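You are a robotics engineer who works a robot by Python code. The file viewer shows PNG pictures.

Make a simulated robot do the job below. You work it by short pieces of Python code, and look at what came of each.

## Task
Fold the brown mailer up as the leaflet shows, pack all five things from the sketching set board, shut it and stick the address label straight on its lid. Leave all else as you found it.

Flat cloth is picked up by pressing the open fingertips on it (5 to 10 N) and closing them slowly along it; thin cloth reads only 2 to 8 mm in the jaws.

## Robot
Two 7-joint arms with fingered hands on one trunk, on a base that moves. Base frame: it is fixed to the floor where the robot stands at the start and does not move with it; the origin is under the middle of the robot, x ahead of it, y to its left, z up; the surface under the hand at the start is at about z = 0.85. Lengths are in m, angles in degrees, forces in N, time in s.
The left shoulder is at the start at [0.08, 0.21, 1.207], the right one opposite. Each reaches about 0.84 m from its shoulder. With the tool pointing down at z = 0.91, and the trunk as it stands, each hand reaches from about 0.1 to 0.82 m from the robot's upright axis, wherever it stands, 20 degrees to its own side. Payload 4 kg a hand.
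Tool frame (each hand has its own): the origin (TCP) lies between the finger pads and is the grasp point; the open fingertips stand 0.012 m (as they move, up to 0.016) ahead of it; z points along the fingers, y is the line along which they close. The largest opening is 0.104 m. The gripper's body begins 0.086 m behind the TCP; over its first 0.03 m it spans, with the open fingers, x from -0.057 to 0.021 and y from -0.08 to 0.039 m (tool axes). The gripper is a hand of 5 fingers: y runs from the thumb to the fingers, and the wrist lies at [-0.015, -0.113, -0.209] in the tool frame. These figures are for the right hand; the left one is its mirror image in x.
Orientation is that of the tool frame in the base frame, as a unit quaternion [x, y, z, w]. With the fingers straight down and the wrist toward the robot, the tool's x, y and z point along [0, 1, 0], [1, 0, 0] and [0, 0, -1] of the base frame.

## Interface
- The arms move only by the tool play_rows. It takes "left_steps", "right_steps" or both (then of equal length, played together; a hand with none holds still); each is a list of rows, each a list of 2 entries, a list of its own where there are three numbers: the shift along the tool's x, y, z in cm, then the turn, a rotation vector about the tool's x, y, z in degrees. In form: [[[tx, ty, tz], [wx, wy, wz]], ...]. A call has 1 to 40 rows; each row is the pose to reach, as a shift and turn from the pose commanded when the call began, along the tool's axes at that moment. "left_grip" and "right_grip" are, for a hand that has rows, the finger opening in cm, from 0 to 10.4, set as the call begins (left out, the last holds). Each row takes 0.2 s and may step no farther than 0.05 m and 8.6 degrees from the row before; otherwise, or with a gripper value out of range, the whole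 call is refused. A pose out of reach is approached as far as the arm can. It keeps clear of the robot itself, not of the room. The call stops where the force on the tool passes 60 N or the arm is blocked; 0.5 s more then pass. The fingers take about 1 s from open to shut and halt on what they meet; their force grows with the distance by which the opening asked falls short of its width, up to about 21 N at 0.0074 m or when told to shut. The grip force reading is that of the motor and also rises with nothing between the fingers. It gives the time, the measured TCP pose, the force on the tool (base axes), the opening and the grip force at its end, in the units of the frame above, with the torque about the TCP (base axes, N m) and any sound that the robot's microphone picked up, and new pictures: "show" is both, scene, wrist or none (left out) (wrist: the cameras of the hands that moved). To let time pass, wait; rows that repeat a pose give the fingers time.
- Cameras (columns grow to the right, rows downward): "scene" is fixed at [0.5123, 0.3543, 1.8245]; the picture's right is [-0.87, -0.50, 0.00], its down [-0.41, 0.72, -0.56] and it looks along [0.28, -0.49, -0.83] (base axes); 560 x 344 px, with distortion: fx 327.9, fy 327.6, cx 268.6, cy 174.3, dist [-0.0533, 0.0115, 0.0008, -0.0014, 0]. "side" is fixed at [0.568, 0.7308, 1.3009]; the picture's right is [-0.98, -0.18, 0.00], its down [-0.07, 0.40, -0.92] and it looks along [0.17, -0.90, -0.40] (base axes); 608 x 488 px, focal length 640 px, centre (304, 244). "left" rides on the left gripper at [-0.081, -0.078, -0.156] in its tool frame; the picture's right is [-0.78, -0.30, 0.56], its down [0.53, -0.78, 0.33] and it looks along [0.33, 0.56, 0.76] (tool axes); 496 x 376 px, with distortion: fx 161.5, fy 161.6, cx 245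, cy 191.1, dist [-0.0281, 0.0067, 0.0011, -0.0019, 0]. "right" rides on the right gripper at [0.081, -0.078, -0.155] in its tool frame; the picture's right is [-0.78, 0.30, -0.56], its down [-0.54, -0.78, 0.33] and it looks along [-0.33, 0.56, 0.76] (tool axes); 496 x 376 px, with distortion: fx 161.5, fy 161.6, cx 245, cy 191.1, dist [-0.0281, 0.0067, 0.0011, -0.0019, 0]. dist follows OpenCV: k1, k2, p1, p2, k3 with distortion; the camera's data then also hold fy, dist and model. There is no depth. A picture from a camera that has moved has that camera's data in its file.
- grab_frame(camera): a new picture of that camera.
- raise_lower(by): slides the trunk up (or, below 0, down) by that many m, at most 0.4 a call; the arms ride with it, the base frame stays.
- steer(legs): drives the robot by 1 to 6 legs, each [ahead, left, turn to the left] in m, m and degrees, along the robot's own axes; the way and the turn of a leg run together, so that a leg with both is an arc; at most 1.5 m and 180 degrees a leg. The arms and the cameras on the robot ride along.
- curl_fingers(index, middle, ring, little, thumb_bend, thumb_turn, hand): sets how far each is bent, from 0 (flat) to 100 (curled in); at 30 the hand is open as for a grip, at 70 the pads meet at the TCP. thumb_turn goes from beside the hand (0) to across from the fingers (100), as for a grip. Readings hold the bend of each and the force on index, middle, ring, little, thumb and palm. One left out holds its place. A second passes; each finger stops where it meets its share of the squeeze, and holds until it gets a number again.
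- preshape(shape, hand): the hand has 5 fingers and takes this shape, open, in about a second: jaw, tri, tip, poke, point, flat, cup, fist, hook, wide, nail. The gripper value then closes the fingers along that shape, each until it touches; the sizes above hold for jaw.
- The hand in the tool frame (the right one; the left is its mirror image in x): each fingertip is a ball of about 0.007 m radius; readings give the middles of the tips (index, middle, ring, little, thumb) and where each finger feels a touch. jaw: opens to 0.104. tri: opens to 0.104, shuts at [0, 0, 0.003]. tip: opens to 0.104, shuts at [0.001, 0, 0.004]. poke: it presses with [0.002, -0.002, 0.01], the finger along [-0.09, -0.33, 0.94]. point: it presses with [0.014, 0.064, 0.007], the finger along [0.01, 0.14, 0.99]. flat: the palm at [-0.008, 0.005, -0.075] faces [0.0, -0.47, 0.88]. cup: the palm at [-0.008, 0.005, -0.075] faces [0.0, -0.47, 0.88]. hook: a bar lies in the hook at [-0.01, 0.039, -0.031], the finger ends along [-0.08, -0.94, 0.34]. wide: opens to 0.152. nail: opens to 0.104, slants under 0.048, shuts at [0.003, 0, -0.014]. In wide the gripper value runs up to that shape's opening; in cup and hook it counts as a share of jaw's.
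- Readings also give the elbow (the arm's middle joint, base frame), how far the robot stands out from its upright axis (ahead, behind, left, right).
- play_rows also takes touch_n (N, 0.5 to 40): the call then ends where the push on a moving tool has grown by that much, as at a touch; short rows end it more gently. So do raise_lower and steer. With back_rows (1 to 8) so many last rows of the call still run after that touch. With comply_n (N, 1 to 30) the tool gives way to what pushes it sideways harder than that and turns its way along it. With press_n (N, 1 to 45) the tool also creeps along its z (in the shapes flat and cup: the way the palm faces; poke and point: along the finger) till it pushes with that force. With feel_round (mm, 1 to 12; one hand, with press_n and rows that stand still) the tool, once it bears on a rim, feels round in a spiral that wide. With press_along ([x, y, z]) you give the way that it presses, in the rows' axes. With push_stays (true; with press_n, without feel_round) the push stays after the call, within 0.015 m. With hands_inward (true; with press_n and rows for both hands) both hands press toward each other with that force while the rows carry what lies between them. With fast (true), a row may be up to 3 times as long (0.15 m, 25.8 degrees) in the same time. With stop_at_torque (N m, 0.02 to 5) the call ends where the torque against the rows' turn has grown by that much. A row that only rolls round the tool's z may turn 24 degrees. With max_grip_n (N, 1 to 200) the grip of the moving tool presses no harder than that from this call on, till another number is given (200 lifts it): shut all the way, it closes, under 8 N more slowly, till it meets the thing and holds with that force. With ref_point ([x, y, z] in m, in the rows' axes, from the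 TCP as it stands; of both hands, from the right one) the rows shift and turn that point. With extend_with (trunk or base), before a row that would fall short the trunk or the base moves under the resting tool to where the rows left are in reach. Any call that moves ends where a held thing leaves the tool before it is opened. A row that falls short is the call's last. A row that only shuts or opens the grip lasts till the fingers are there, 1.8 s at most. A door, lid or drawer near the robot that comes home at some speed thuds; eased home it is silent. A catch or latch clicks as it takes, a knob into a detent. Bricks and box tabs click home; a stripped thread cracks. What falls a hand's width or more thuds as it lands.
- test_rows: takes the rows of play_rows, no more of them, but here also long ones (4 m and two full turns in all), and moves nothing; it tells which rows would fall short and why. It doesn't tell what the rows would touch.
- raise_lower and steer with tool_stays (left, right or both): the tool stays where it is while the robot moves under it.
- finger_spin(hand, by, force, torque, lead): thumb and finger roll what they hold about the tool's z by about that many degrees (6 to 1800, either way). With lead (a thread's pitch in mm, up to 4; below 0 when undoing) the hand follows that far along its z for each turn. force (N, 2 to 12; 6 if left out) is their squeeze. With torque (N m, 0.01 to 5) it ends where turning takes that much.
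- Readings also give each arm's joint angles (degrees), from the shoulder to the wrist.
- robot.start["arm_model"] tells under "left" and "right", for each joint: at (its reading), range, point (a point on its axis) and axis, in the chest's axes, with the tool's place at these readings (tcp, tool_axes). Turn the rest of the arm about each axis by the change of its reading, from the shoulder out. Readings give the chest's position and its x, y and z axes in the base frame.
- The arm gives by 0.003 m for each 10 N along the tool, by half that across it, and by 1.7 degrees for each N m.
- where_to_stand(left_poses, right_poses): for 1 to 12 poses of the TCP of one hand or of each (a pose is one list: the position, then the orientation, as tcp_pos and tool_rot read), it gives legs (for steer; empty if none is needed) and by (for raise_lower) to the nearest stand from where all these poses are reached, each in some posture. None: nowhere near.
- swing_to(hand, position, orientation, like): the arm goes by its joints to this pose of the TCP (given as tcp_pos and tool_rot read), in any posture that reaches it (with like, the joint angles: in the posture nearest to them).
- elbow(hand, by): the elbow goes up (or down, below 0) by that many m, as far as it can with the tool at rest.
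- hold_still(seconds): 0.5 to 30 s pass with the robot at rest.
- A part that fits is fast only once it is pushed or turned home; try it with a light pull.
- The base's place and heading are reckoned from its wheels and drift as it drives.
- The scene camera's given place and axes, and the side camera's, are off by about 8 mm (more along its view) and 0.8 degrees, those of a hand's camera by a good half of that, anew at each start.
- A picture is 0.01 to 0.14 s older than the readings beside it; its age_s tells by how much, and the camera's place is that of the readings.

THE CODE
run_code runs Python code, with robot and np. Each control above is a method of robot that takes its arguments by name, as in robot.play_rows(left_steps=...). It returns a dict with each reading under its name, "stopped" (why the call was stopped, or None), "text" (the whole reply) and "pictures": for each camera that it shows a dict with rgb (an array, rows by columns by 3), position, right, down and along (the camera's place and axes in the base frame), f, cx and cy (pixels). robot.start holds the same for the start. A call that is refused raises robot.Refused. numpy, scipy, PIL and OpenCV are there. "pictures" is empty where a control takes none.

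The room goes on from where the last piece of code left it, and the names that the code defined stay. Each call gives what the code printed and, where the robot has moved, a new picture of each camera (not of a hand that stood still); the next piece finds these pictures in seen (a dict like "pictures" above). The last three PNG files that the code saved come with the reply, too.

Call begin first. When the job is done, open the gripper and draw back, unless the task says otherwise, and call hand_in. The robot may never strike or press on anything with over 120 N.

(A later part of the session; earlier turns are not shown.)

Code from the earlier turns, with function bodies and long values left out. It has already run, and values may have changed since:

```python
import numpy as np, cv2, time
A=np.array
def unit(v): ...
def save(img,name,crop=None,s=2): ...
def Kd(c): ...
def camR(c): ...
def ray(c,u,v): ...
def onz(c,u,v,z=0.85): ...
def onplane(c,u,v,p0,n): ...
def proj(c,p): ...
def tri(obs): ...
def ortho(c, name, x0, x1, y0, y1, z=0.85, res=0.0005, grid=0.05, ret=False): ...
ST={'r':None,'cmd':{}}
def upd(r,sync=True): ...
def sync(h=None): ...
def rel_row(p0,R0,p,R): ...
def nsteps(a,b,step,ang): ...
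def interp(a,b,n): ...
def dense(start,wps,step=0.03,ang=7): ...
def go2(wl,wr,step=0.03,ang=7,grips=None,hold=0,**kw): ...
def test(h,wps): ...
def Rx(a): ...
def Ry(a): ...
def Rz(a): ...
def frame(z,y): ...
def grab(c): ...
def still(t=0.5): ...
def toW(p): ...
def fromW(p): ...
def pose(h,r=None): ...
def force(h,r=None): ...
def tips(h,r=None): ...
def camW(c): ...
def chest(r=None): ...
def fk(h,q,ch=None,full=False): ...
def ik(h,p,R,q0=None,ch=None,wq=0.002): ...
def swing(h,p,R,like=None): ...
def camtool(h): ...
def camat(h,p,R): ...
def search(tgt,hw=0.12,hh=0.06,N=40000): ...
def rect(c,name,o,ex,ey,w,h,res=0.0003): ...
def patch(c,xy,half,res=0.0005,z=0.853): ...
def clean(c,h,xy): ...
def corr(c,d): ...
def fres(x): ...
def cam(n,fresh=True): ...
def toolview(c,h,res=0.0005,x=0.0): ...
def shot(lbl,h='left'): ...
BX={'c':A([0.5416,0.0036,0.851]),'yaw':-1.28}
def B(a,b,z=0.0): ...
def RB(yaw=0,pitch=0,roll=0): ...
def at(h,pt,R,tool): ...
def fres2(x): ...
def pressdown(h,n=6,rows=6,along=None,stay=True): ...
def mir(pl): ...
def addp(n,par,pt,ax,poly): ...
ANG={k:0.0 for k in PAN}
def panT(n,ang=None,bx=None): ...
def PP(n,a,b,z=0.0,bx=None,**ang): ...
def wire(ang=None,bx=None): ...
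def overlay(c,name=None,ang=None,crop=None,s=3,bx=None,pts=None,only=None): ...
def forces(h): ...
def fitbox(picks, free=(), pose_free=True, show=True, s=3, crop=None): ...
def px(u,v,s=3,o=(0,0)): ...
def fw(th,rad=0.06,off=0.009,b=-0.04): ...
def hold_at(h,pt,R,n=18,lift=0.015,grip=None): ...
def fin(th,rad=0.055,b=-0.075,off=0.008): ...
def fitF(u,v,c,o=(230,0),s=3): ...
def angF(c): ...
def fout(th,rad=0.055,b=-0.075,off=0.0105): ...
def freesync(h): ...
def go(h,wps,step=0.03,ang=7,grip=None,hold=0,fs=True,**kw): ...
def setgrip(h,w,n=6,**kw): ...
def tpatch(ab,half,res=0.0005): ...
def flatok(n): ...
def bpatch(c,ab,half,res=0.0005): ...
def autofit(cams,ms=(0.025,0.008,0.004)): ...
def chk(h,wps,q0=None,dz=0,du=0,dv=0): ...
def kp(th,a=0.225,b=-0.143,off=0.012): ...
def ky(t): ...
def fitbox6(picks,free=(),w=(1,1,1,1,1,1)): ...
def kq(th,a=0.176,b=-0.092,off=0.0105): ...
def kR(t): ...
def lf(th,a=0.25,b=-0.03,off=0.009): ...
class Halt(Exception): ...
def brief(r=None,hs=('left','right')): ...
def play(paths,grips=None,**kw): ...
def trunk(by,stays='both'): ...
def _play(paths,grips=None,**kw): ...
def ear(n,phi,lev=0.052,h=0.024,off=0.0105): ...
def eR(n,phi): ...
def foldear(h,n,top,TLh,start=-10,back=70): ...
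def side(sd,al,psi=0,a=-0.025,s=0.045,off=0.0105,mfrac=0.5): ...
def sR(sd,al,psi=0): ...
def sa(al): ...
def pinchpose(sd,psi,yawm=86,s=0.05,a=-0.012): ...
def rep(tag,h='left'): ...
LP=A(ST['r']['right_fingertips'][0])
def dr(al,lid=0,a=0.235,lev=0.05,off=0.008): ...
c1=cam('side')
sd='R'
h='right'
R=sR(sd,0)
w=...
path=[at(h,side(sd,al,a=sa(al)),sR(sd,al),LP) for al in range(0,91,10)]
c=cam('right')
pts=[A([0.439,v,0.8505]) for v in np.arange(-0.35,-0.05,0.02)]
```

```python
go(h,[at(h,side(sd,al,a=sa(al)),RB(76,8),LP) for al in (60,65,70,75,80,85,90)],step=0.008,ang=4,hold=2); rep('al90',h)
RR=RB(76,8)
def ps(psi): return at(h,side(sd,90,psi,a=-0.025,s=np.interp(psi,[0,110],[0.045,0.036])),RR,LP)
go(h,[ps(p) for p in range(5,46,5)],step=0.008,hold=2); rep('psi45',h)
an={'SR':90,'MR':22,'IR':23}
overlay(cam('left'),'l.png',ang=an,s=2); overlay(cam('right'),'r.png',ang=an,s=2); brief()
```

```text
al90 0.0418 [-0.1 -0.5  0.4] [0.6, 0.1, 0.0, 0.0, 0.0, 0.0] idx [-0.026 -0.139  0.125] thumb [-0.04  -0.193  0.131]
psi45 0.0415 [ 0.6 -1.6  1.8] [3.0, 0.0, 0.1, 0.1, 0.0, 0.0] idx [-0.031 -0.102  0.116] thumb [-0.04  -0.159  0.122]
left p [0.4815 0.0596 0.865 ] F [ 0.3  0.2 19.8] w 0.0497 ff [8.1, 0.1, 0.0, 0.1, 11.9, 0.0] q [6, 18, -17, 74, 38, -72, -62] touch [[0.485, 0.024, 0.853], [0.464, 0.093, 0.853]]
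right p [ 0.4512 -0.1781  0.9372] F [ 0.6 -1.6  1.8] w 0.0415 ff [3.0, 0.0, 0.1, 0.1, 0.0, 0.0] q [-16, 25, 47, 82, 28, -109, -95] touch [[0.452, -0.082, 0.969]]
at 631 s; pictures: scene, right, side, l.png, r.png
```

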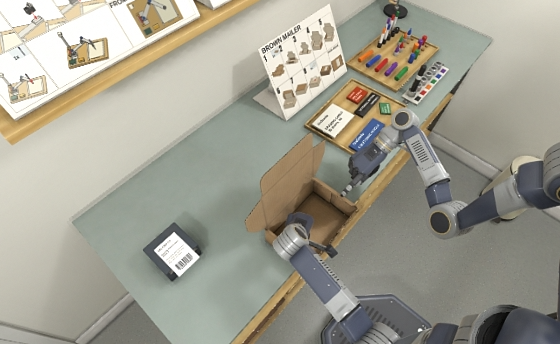

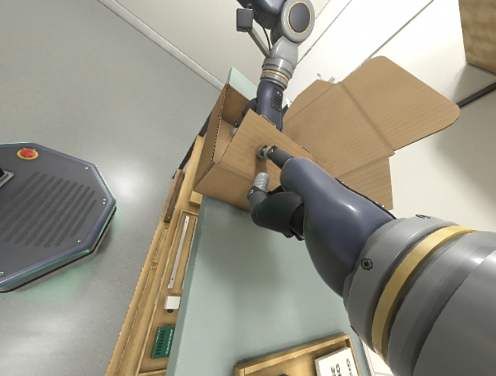

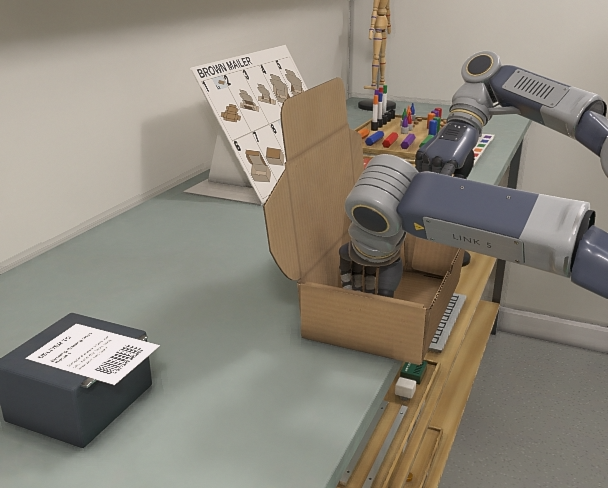

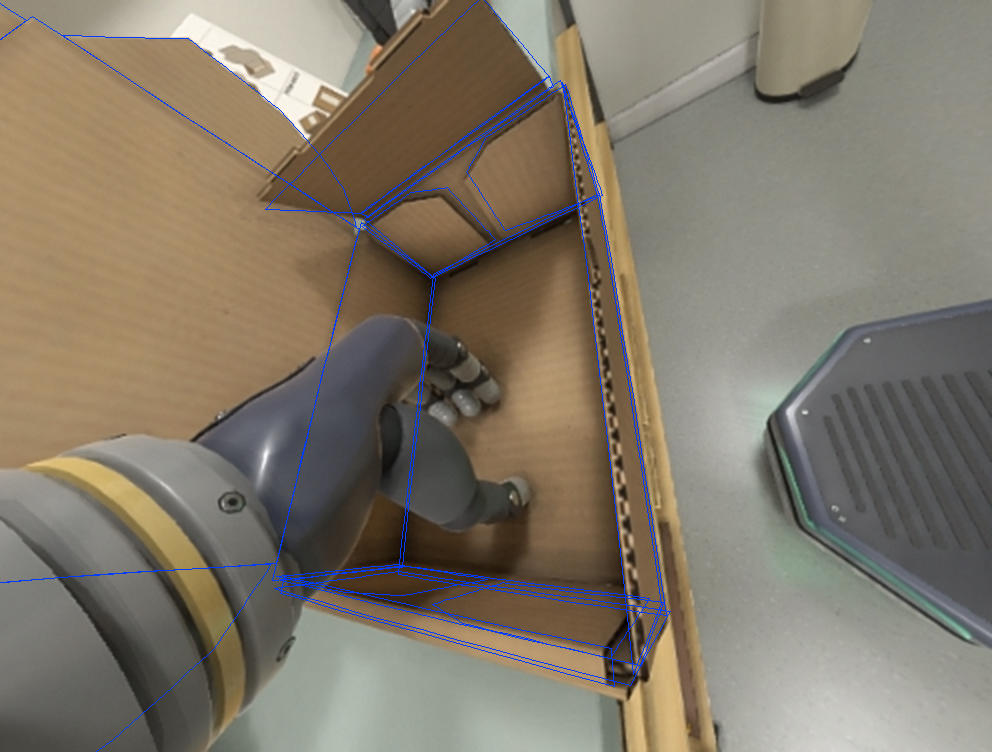

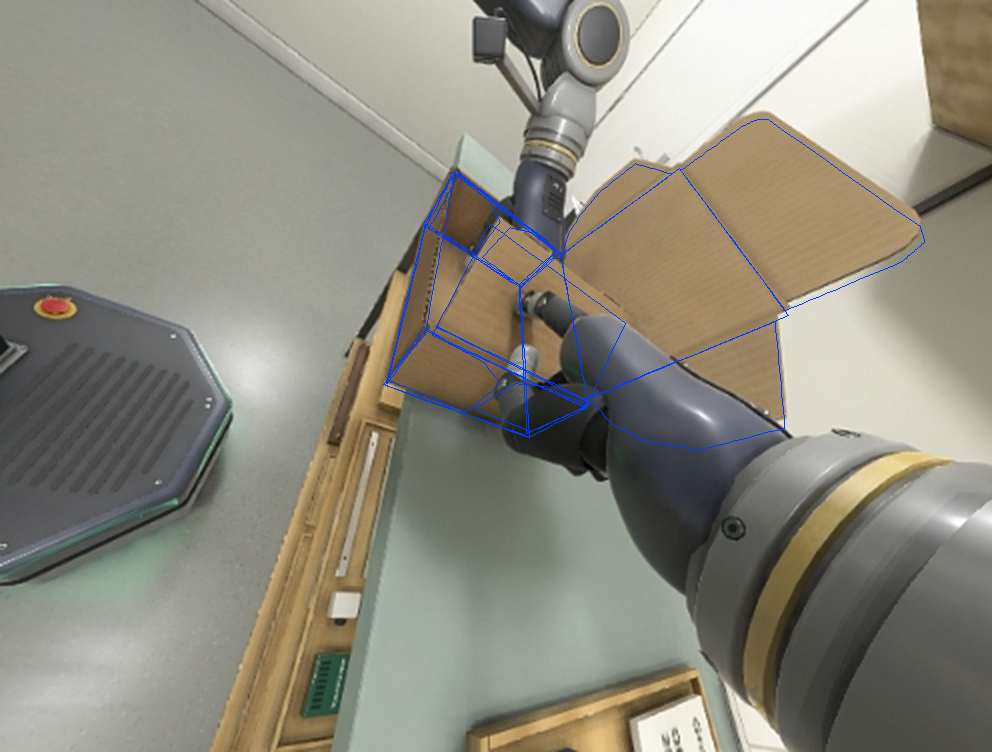

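```python
for rng in (range(50,76,5),range(80,96,5),range(100,111,5)):
    go(h,[ps(p) for p in rng],step=0.006,hold=2); rep('psi%d'%rng[-1],h)
an={'SR':90,'MR':50,'IR':55}
overlay(cam('left'),'l.png',ang=an,s=2); overlay(cam('right'),'r.png',ang=an,s=2); brief()
```

```text
psi75 0.0446 [-0.7 -0.6  3. ] [3.3, 0.0, 0.1, 0.1, 0.1, 0.0] idx [-0.022 -0.085  0.106] thumb [-0.041 -0.143  0.107]
psi95 0.0476 [ 1.1 -0.2  2.2] [1.9, 0.0, 0.0, 0.0, 0.0, 0.1] idx [-0.03  -0.076  0.094] thumb [-0.04  -0.139  0.092]
psi110 0.0472 [ 0.3 -0.4  1.4] [2.5, 0.1, 0.0, 0.1, 0.1, 0.0] idx [-0.025 -0.078  0.083] thumb [-0.041 -0.139  0.081]
left p [0.4814 0.0599 0.865 ] F [-0.   0.1 20.2] w 0.0495 ff [7.3, 0.1, 0.0, 0.0, 12.2, 0.0] q [6, 18, -17, 74, 38, -72, -62] touch [[0.486, 0.026, 0.853], [0.464, 0.092, 0.854]]
right p [ 0.4505 -0.1591  0.8955] F [ 0.3 -0.4  1.4] w 0.0472 ff [2.5, 0.1, 0.0, 0.1, 0.1, 0.0] q [-19, 21, 46, 78, 30, -101, -97] touch [[0.461, -0.067, 0.931]]
at 637 s; pictures: scene, right, side, l.png, r.png
```

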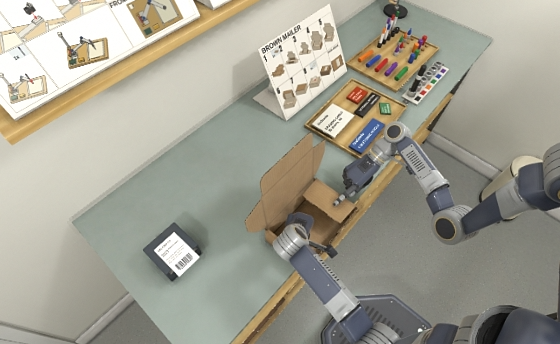

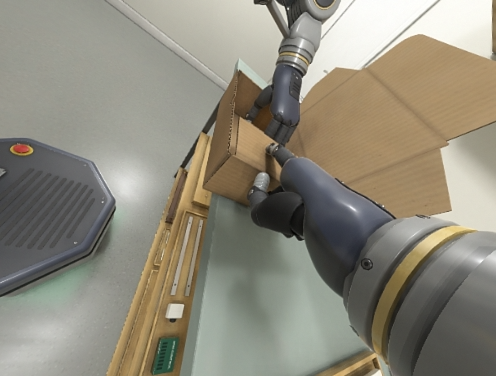

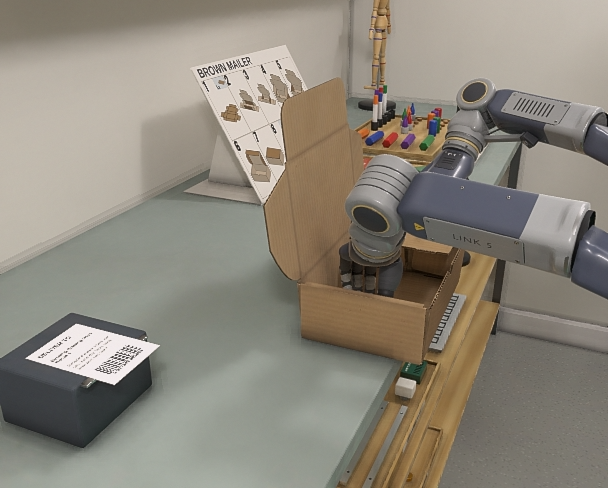

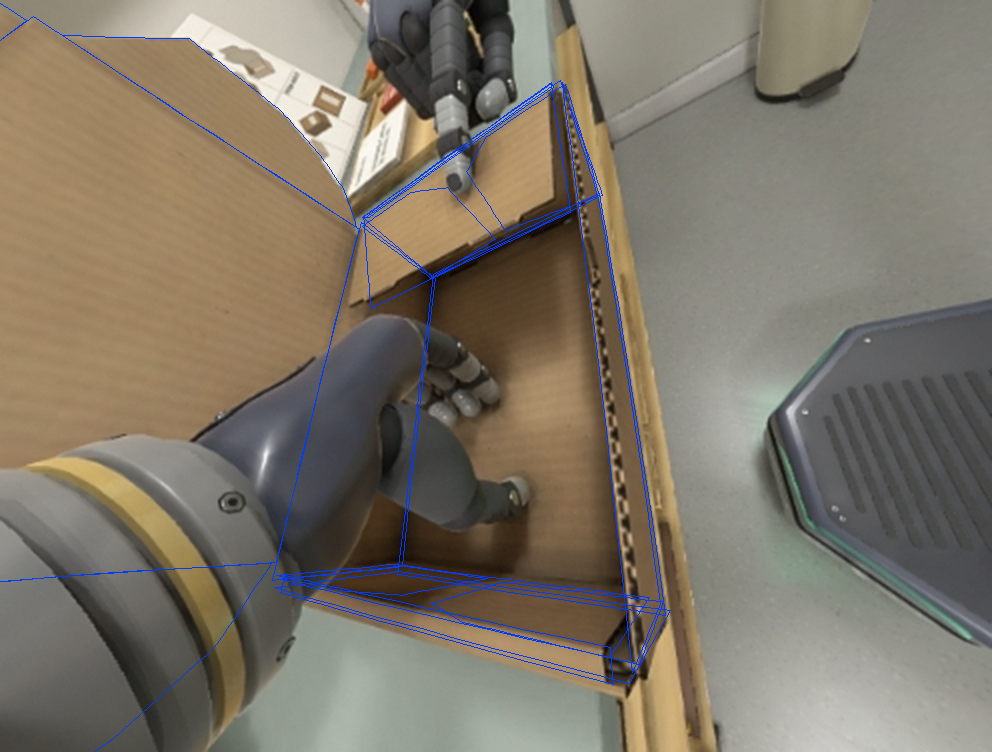

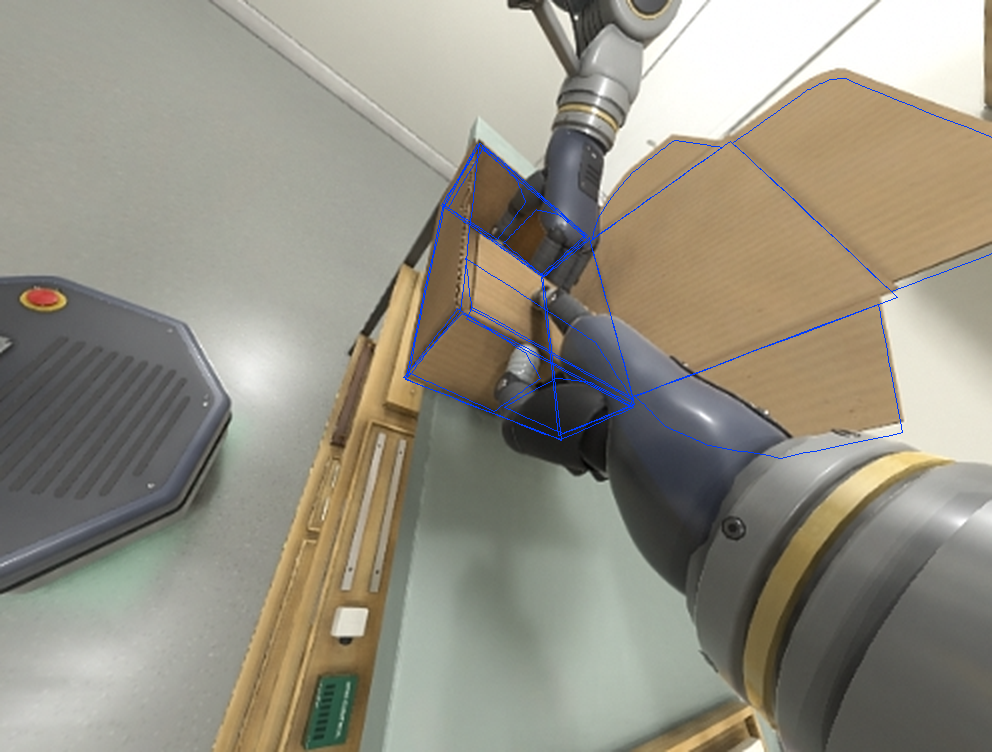

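```python
go(h,[ps(p) for p in (95,80,65,50)],step=0.01)
go(h,[at(h,side(sd,al,45,a=-0.025,s=0.042,off=o),RR,LP) for al,o in ((80,0.013),(68,0.016),(58,0.03))],step=0.01)
p,R=pose(h)
go(h,[(p+A([-0.01,-0.03,0.05]),R)])
upd(robot.preshape(shape='jaw',hand=h)); setgrip(h,7,4)
an={'SR':65,'MR':29,'IR':29}
overlay(cam('left'),'l.png',ang=an,s=2); overlay(cam('right'),'r.png',ang=an,s=2); brief(); print(ST['r']['right_fingertips'])
MT=A(ST['r']['right_fingertips'][1])
RJ=RB(85,20)
chk(h,[at(h,side(sd,al,psi,a=-0.003,s=0.05),RJ,MT) for al,psi in ((60,55),(75,62),(90,70),(90,90),(90,105))]+[pinchpose(sd,p)[0] for p in (115,135,160,175)])
for p in (115,135,160,175): print(p,pinchpose(sd,p)[1:])
```

```text
left p [0.4815 0.0595 0.865 ] F [-0.2  0.4 19.9] w 0.0497 ff [8.2, 0.0, 0.0, 0.0, 11.8, 0.1] q [6, 18, -17, 74, 38, -72, -62] touch [[0.485, 0.024, 0.852], [0.464, 0.092, 0.853]]
right p [ 0.4417 -0.2946  0.9858] F [ 0.2  0.1 -0.2] w 0.0703 ff [0.0, 0.0, 0.0, 0.0, 0.0, 0.1] q [36, 30, -4, 78, 51, -115, -90] touch []
[[0.0064, 0.0425, 0.0037], [-0.0111, 0.0432, 0.004], [-0.0278, 0.0428, -0.0001], [-0.0432, 0.0435, -0.0125], [-0.0001, -0.0433, 0.0029]]
r [ 0.47  -0.178  0.964] err 0.0000 0.0 [  24.   28.   -5.   69.   60. -106.  -91.] elb [ 0.19 -0.26  1.06] wr [ 0.47 -0.36  1.12]
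r [ 0.469 -0.14   0.963] err 0.0000 0.0 [  20.   26.   -6.   72.   61. -102.  -88.] elb [ 0.18 -0.25  1.06] wr [ 0.47 -0.32  1.12]
r [ 0.469 -0.104  0.95 ] err 0.0000 0.0 [ 16.  24.  -8.  73.  61. -97. -87.] elb [ 0.18 -0.24  1.05] wr [ 0.47 -0.28  1.11]
r [ 0.469 -0.097  0.933] err 0.0000 0.0 [ 15.  23.  -8.  70.  60. -94. -89.] elb [ 0.17 -0.24  1.05] wr [ 0.47 -0.28  1.09]
r [ 0.469 -0.096  0.919] err 0.0000 0.0 [ 15.  23.  -8.  68.  60. -93. -91.] elb [ 0.17 -0.24  1.05] wr [ 0.47 -0.27  1.08]
r [ 0.475 -0.091  0.914] err 0.0000 0.0 [ 13.  25. -10.  68.  57. -92. -89.] elb [ 0.18 -0.24  1.05] wr [ 0.48 -0.26  1.08]
r [ 0.475 -0.092  0.904] err 0.0000 0.0 [ 11.  25. -13.  70.  48. -90. -83.] elb [ 0.18 -0.24  1.06] wr [ 0.48 -0.23  1.1 ]
r [ 0.475 -0.1    0.891] err 0.0000 0.0 [ 10.  26. -16.  70.  41. -89. -80.] elb [ 0.19 -0.24  1.06] wr [ 0.48 -0.21  1.1 ]
r [ 0.475 -0.106  0.886] err 0.0000 0.0 [  9.  26. -17.  70.  38. -89. -78.] elb [ 0.19 -0.24  1.06] wr [ 0.48 -0.2   1.11]
115 (np.float64(5.42811189719536), np.float64(15.703541556360204))
135 (np.float64(4.247604133046461), np.float64(5.729041318371652))
160 (np.float64(2.648204972059587), np.float64(-2.171747288736618))
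175 (np.float64(1.4479668723525778), np.float64(-5.973613656076686))
at 646 s; pictures: scene, right, side, l.png, r.png
```

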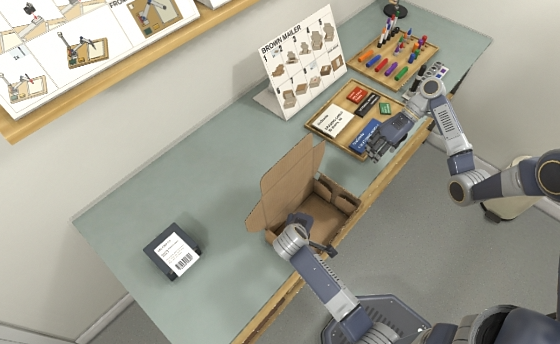

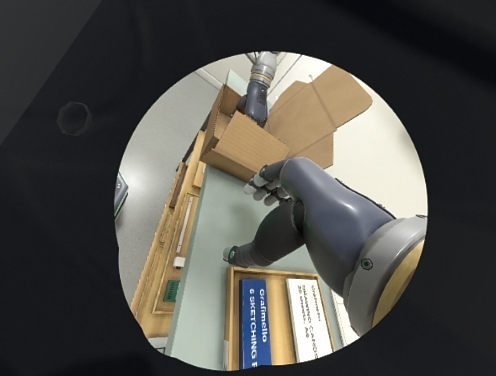

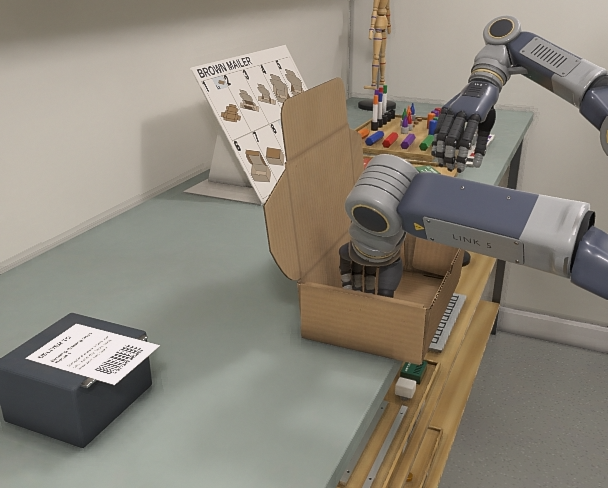

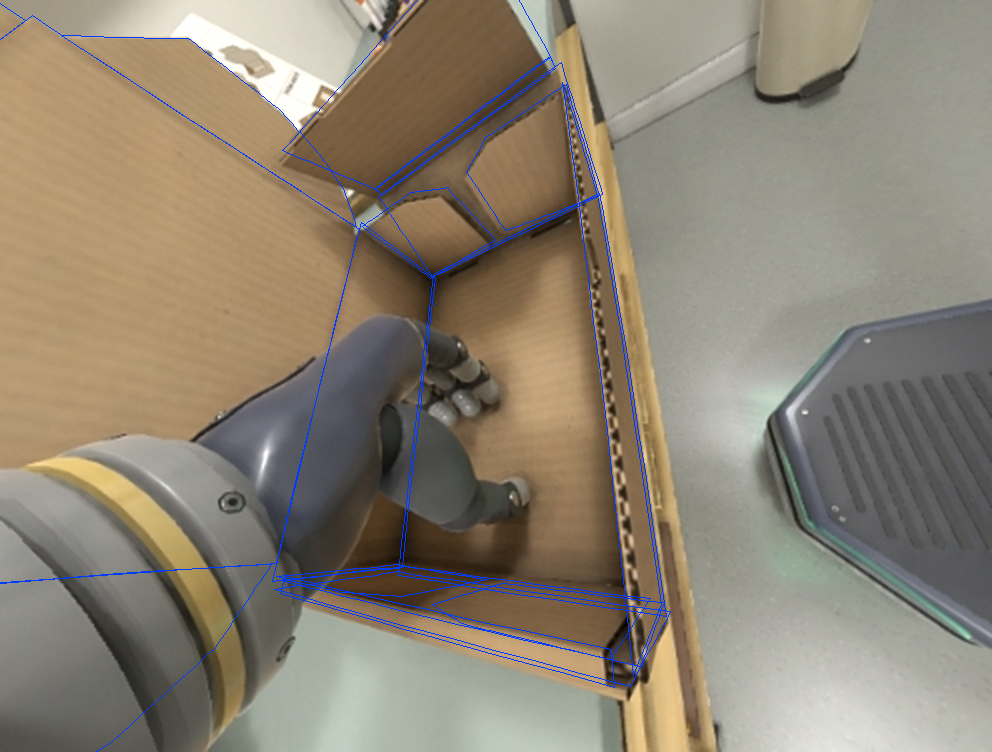

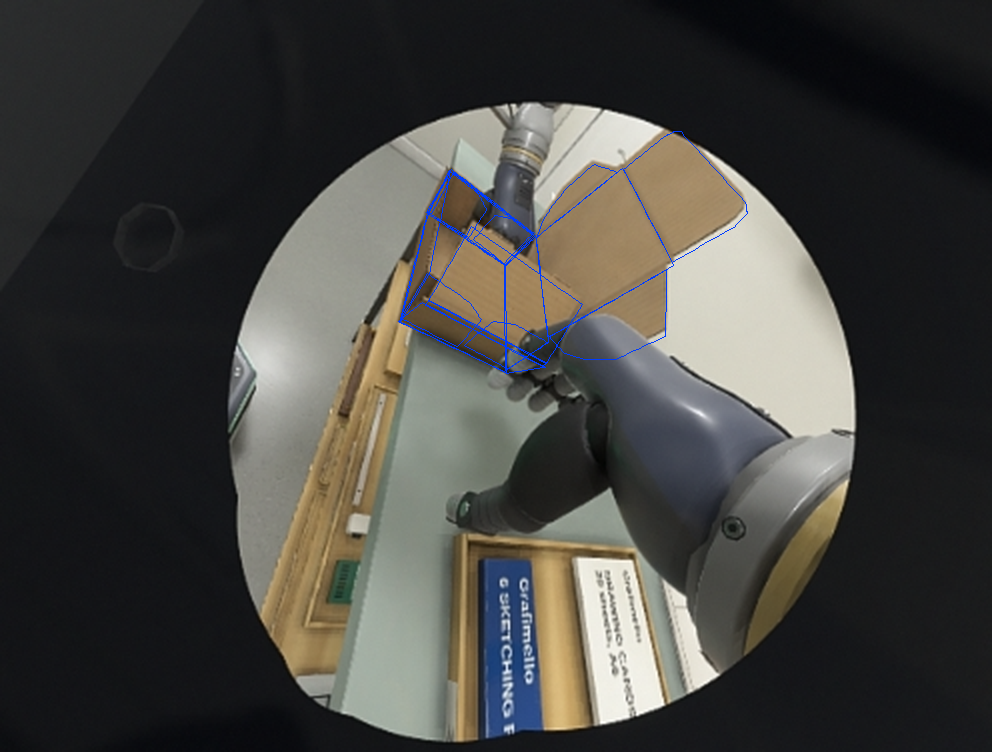

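```python
def js(al,psi,off=0.0105): return at(h,side(sd,al,psi,a=-0.003,s=0.05,off=off),RJ,MT)
go(h,[js(62,55,0.03),js(66,56)],step=0.015); rep('start',h)
go(h,[js(al,psi) for al,psi in ((75,60),(84,64),(90,70),(90,80),(90,90))],step=0.006,hold=2); rep('90',h)
go(h,[js(90,98),js(90,105)],step=0.006,hold=2); rep('105',h)
an={'SR':90,'MR':50,'IR':55}
overlay(cam('left'),'l.png',ang=an,s=2); overlay(cam('right'),'r.png',ang=an,s=2); brief()
```

```text
start 0.0704 [ 0.7 -0.   0.1] [0.0, 0.0, 0.0, 0.0, 0.0, 0.0] idx [-0.021 -0.135  0.124] thumb [-0.022 -0.216  0.095]
90 0.0701 [-0.3 -0.5  1.4] [0.0, 1.1, 0.0, 0.1, 0.1, 0.0] idx [-0.022 -0.068  0.091] thumb [-0.022 -0.149  0.062]
105 0.0702 [ 0.7 -0.2  1.8] [0.0, 1.8, 0.0, 0.1, 0.0, 0.1] idx [-0.023 -0.068  0.078] thumb [-0.023 -0.149  0.048]
left p [0.4815 0.0596 0.865 ] F [ 0.1  0.2 20.2] w 0.0497 ff [8.0, 0.1, 0.0, 0.0, 12.1, 0.0] q [6, 18, -17, 74, 38, -72, -62] touch [[0.485, 0.024, 0.853], [0.464, 0.092, 0.853]]
right p [ 0.4667 -0.0967  0.9198] F [ 0.7 -0.2  1.8] w 0.0702 ff [0.0, 1.8, 0.0, 0.1, 0.0, 0.1] q [14, 22, -8, 69, 60, -93, -91] touch [[0.485, -0.054, 0.924]]
at 653 s; pictures: scene, right, side, l.png, r.png
```

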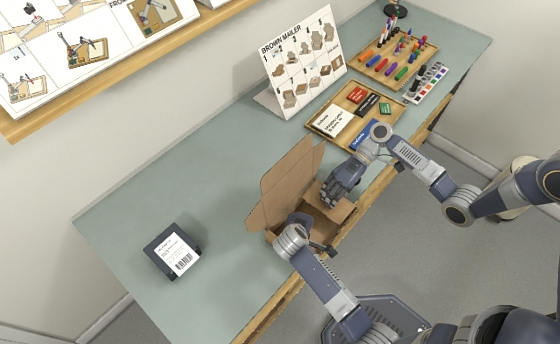

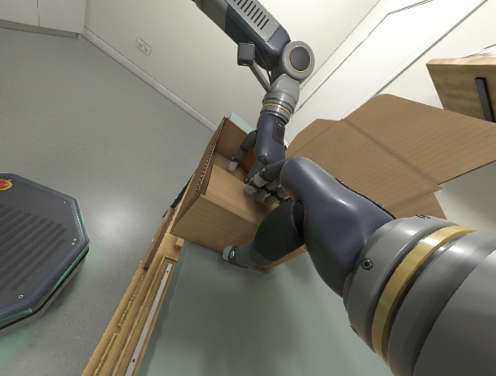

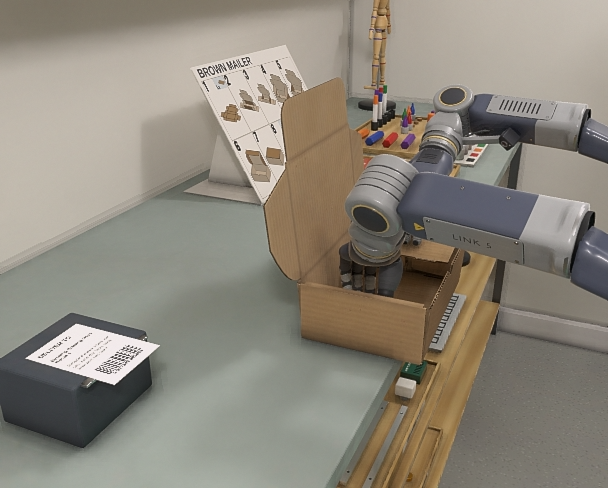

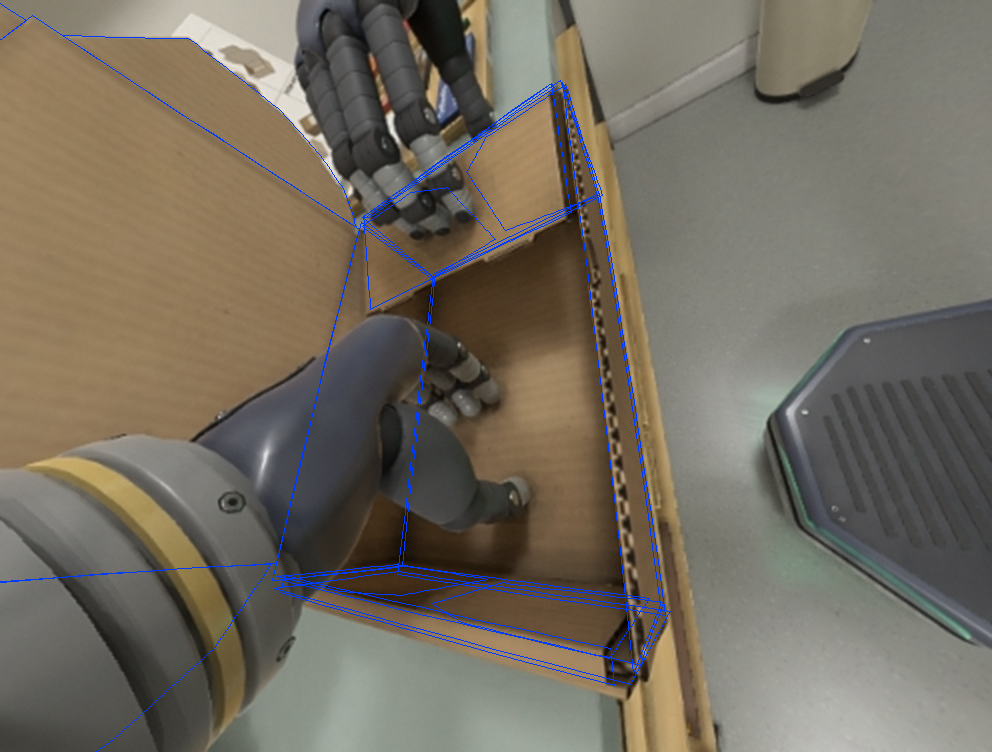

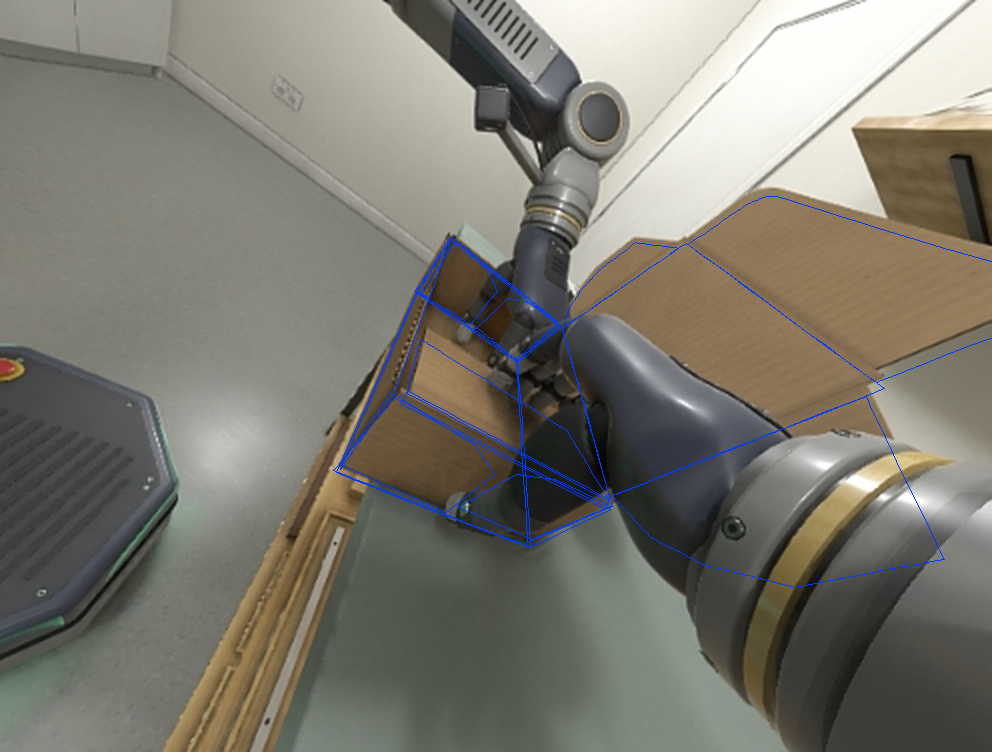

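```python
for psi in (110,117,125,133,141,150,158):
    (p,R),op,pt=pinchpose(sd,psi)
    go(h,[(p,R)],step=0.004,ang=3,grip=float(op),hold=2,max_grip_n=14); rep('psi%d op %.1f'%(psi,op),h)
an={'SR':90,'MR':78,'IR':78}
overlay(cam('left'),'l.png',ang=an,s=3,crop=(150,20,330,200)); save(cam('side')['rgb'],'s.png',(330,150,500,330),5); brief()
```

```text
psi110 op 6.0 0.0599 [-0.6  0.6  1.7] [0.0, 1.8, 0.0, 0.0, 0.0, 0.0] idx [-0.017 -0.07   0.073] thumb [-0.016 -0.14   0.051]
psi117 op 5.2 0.0516 [0.9 0.3 2. ] [0.2, 2.1, 0.1, 0.0, 0.0, 0.0] idx [-0.017 -0.07   0.066] thumb [-0.016 -0.134  0.049]
psi125 op 4.7 0.0476 [-0.   0.9  2.4] [0.2, 2.5, 0.0, 0.0, 0.0, 0.0] idx [-0.017 -0.071  0.059] thumb [-0.016 -0.134  0.048]
psi133 op 4.4 0.0448 [-0.1  0.9  2.4] [0.0, 2.7, 0.1, 0.0, 0.0, 0.0] idx [-0.017 -0.076  0.053] thumb [-0.015 -0.135  0.046]
psi141 op 3.9 0.0377 [0.2 0.5 2.5] [0.7, 1.5, 0.1, 0.1, 0.5, 0.1] idx [-0.018 -0.081  0.045] thumb [-0.015 -0.13   0.044]
psi150 op 3.4 0.0317 [0.  0.5 2.3] [0.7, 1.4, 0.0, 0.0, 0.3, 0.0] idx [-0.017 -0.086  0.039] thumb [-0.015 -0.129  0.039]
psi158 op 2.8 0.0248 [0.6 0.2 2.1] [1.2, 1.1, 0.1, 0.1, 1.8, 0.0] idx [-0.018 -0.094  0.037] thumb [-0.015 -0.129  0.039]
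left p [0.4814 0.0598 0.865 ] F [-0.1 -0.  19.9] w 0.0497 ff [7.8, 0.1, 0.0, 0.0, 12.4, 0.1] q [6, 18, -17, 74, 38, -72, -62] touch [[0.485, 0.024, 0.853], [0.464, 0.092, 0.854]]
right p [ 0.4732 -0.1006  0.8943] F [0.6 0.2 2.1] w 0.0248 ff [1.2, 1.1, 0.1, 0.1, 1.8, 0.0] q [10, 25, -15, 72, 42, -90, -81] touch [[0.468, -0.086, 0.888], [0.486, -0.086, 0.888], [0.472, -0.112, 0.892]]
at 662 s; pictures: scene, right, side, l.png, s.png
```

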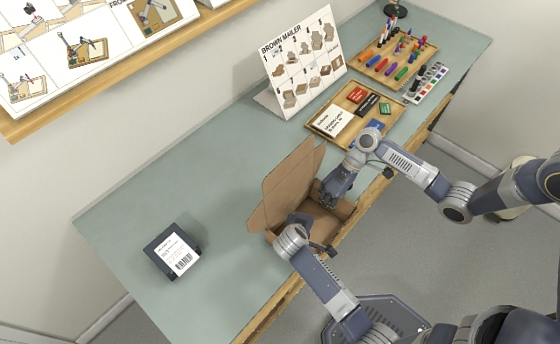

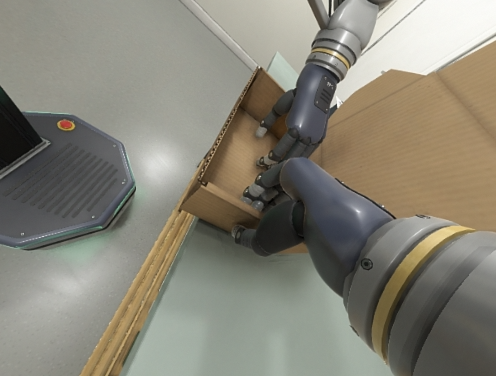

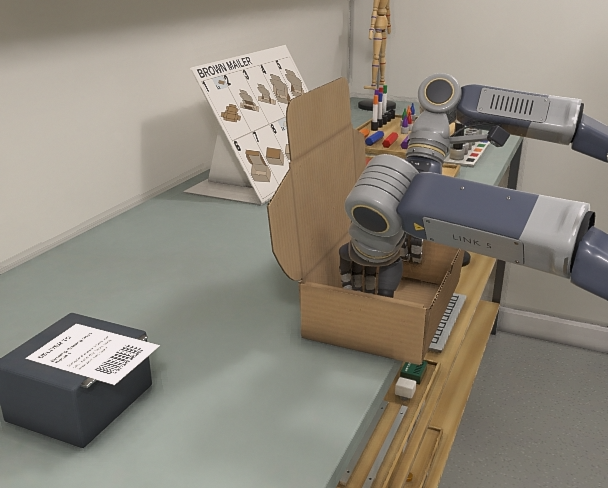

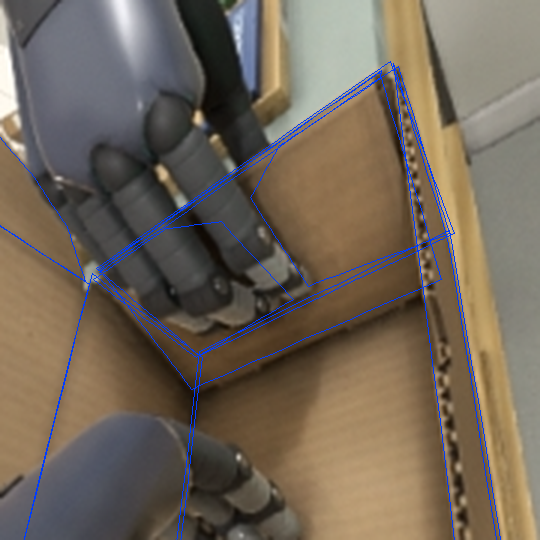

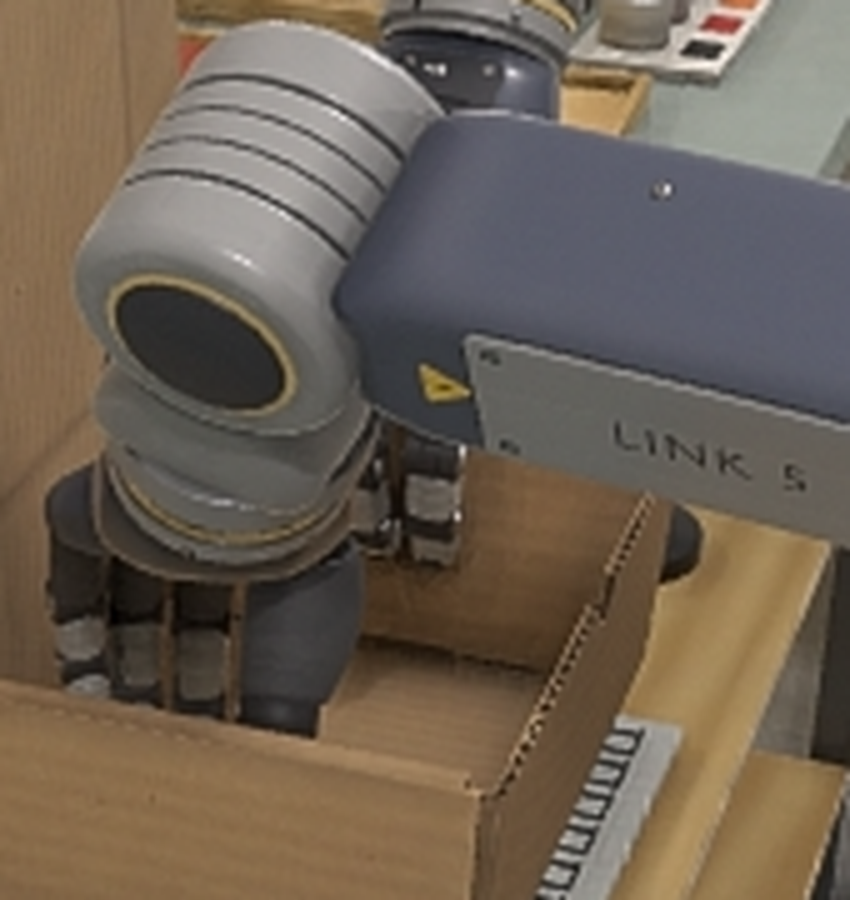

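```python
for psi,dz in ((164,0.003),(169,0.005),(174,0.008)):
    (p,R),op,pt=pinchpose(sd,psi)
    go(h,[(p+A([0,0,dz]),RB(86,max(pt,-1)))],step=0.004,ang=3,grip=float(op),hold=3,max_grip_n=14); rep('psi%d op %.1f'%(psi,op),h)
an={'SR':90,'MR':87,'IR':87}
overlay(cam('left'),'l.png',ang=an,s=3,crop=(150,20,330,200)); save(cam('side')['rgb'],'s.png',(330,150,500,330),5); brief()
```

```text
psi164 op 2.3 0.0249 [-0.3  0.5  2.2] [0.8, 1.2, 0.0, 0.2, 1.0, 0.0] idx [-0.017 -0.093  0.035] thumb [-0.014 -0.127  0.037]
psi169 op 1.9 0.0219 [-0.9  2.7  0.2] [3.5, 3.8, 0.1, 0.5, 4.9, 0.0] idx [-0.017 -0.096  0.034] thumb [-0.012 -0.129  0.037]
psi174 op 1.5 0.0203 [0.6 5.3 0.2] [6.8, 6.2, 0.1, 1.1, 8.8, 0.0] idx [-0.017 -0.096  0.035] thumb [-0.014 -0.127  0.037]
left p [0.4815 0.0602 0.865 ] F [-0.2 -0.8 20.5] w 0.0497 ff [7.5, 0.0, 0.1, 0.1, 12.7, 0.0] q [6, 18, -17, 74, 38, -72, -62] touch [[0.485, 0.024, 0.853], [0.463, 0.092, 0.853]]
right p [ 0.4741 -0.1009  0.8925] F [0.6 5.3 0.2] w 0.0203 ff [6.8, 6.2, 0.1, 1.1, 8.8, 0.0] q [10, 25, -15, 71, 42, -90, -82] touch [[0.468, -0.087, 0.887], [0.486, -0.086, 0.886], [0.518, -0.092, 0.903], [0.473, -0.11, 0.891]]
at 665 s; pictures: scene, right, side, l.png, s.png
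```

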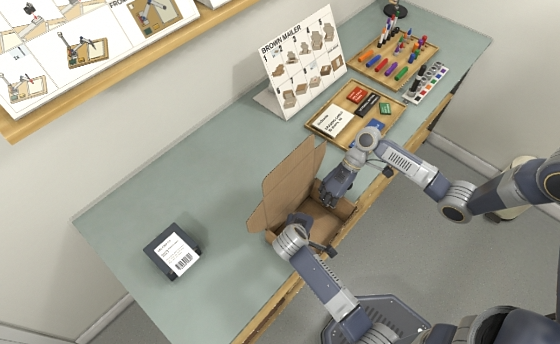

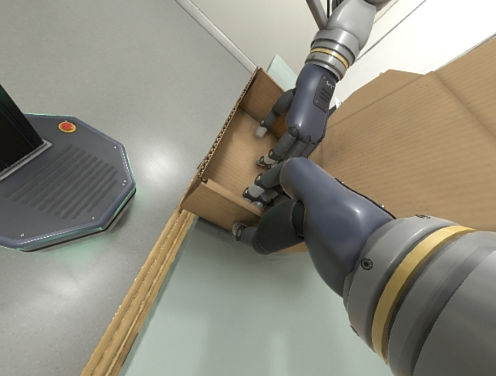

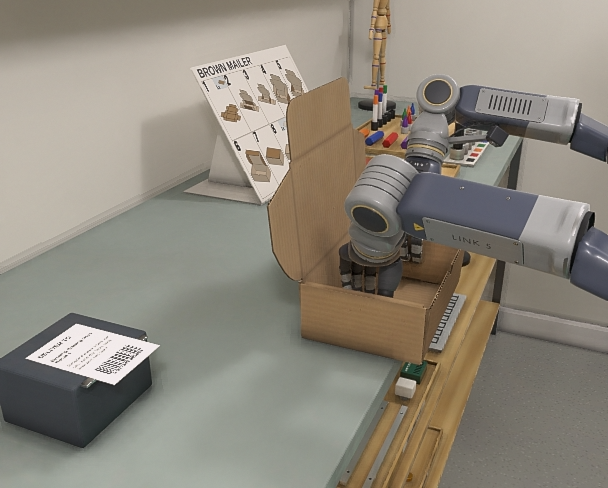

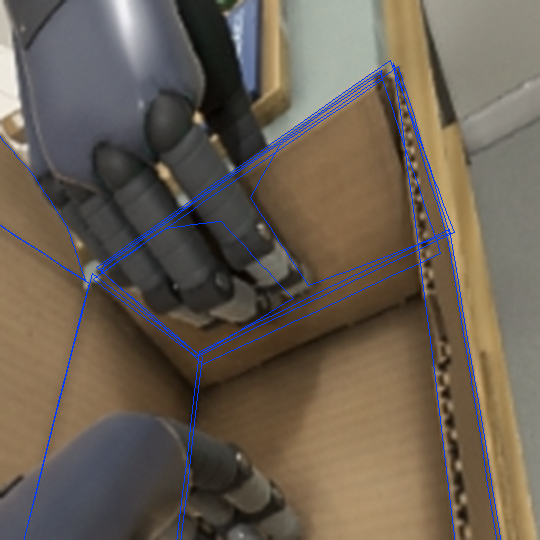

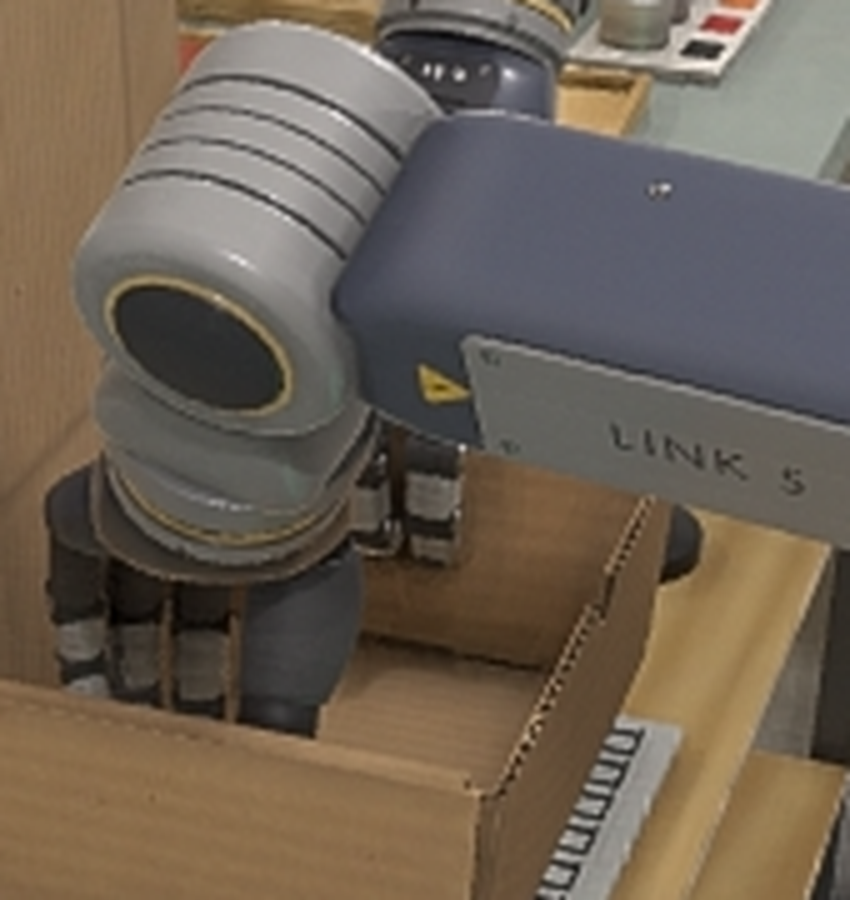

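```python
p0,R0=ST['cmd'][h]; print((p0-BX['c']).round(4))
for dz,g,n in ((0.003,1.2,14),(0.005,0,200),(0.007,0,200)):
    go(h,[(p0+A([0,0,dz]),R0)],step=0.002,grip=g,hold=4,max_grip_n=n,fs=False); rep('dz %.3f'%dz,h)
overlay(cam('left'),'l.png',ang=an,s=3,crop=(150,20,330,200)); save(cam('side')['rgb'],'s.png',(330,150,500,330),5); brief()
```

```text
[-0.011  -0.1179  0.0407]
dz 0.003 0.0208 [ 0.2  5.9 -0.2] [6.8, 5.4, 0.4, 1.0, 8.9, 0.0] idx [-0.016 -0.096  0.035] thumb [-0.012 -0.128  0.038]
dz 0.005 0.0182 [ 0.1  4.2 -1.5] [8.7, 6.0, 0.7, 1.7, 14.7, 0.0] idx [-0.018 -0.1    0.037] thumb [-0.013 -0.128  0.039]
dz 0.007 0.0167 [ 0.4  3.7 -2.6] [8.5, 5.7, 1.2, 1.2, 14.3, 0.1] idx [-0.019 -0.102  0.038] thumb [-0.014 -0.129  0.04 ]
left p [0.483  0.0596 0.8659] F [-0.5 -0.4 21.3] w 0.0496 ff [10.7, 0.0, 0.1, 0.1, 9.9, 0.0] q [6, 18, -17, 74, 38, -72, -62] touch [[0.487, 0.023, 0.854], [0.464, 0.092, 0.854]]
right p [ 0.4729 -0.1037  0.8951] F [ 0.4  3.7 -2.6] w 0.0167 ff [8.5, 5.7, 1.2, 1.2, 14.3, 0.1] q [10, 25, -15, 71, 42, -91, -81] touch [[0.468, -0.094, 0.891], [0.483, -0.094, 0.891], [0.5, -0.094, 0.894], [0.517, -0.095, 0.907], [0.472, -0.111, 0.893]]
at 670 s; pictures: scene, right, side, l.png, s.png
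```

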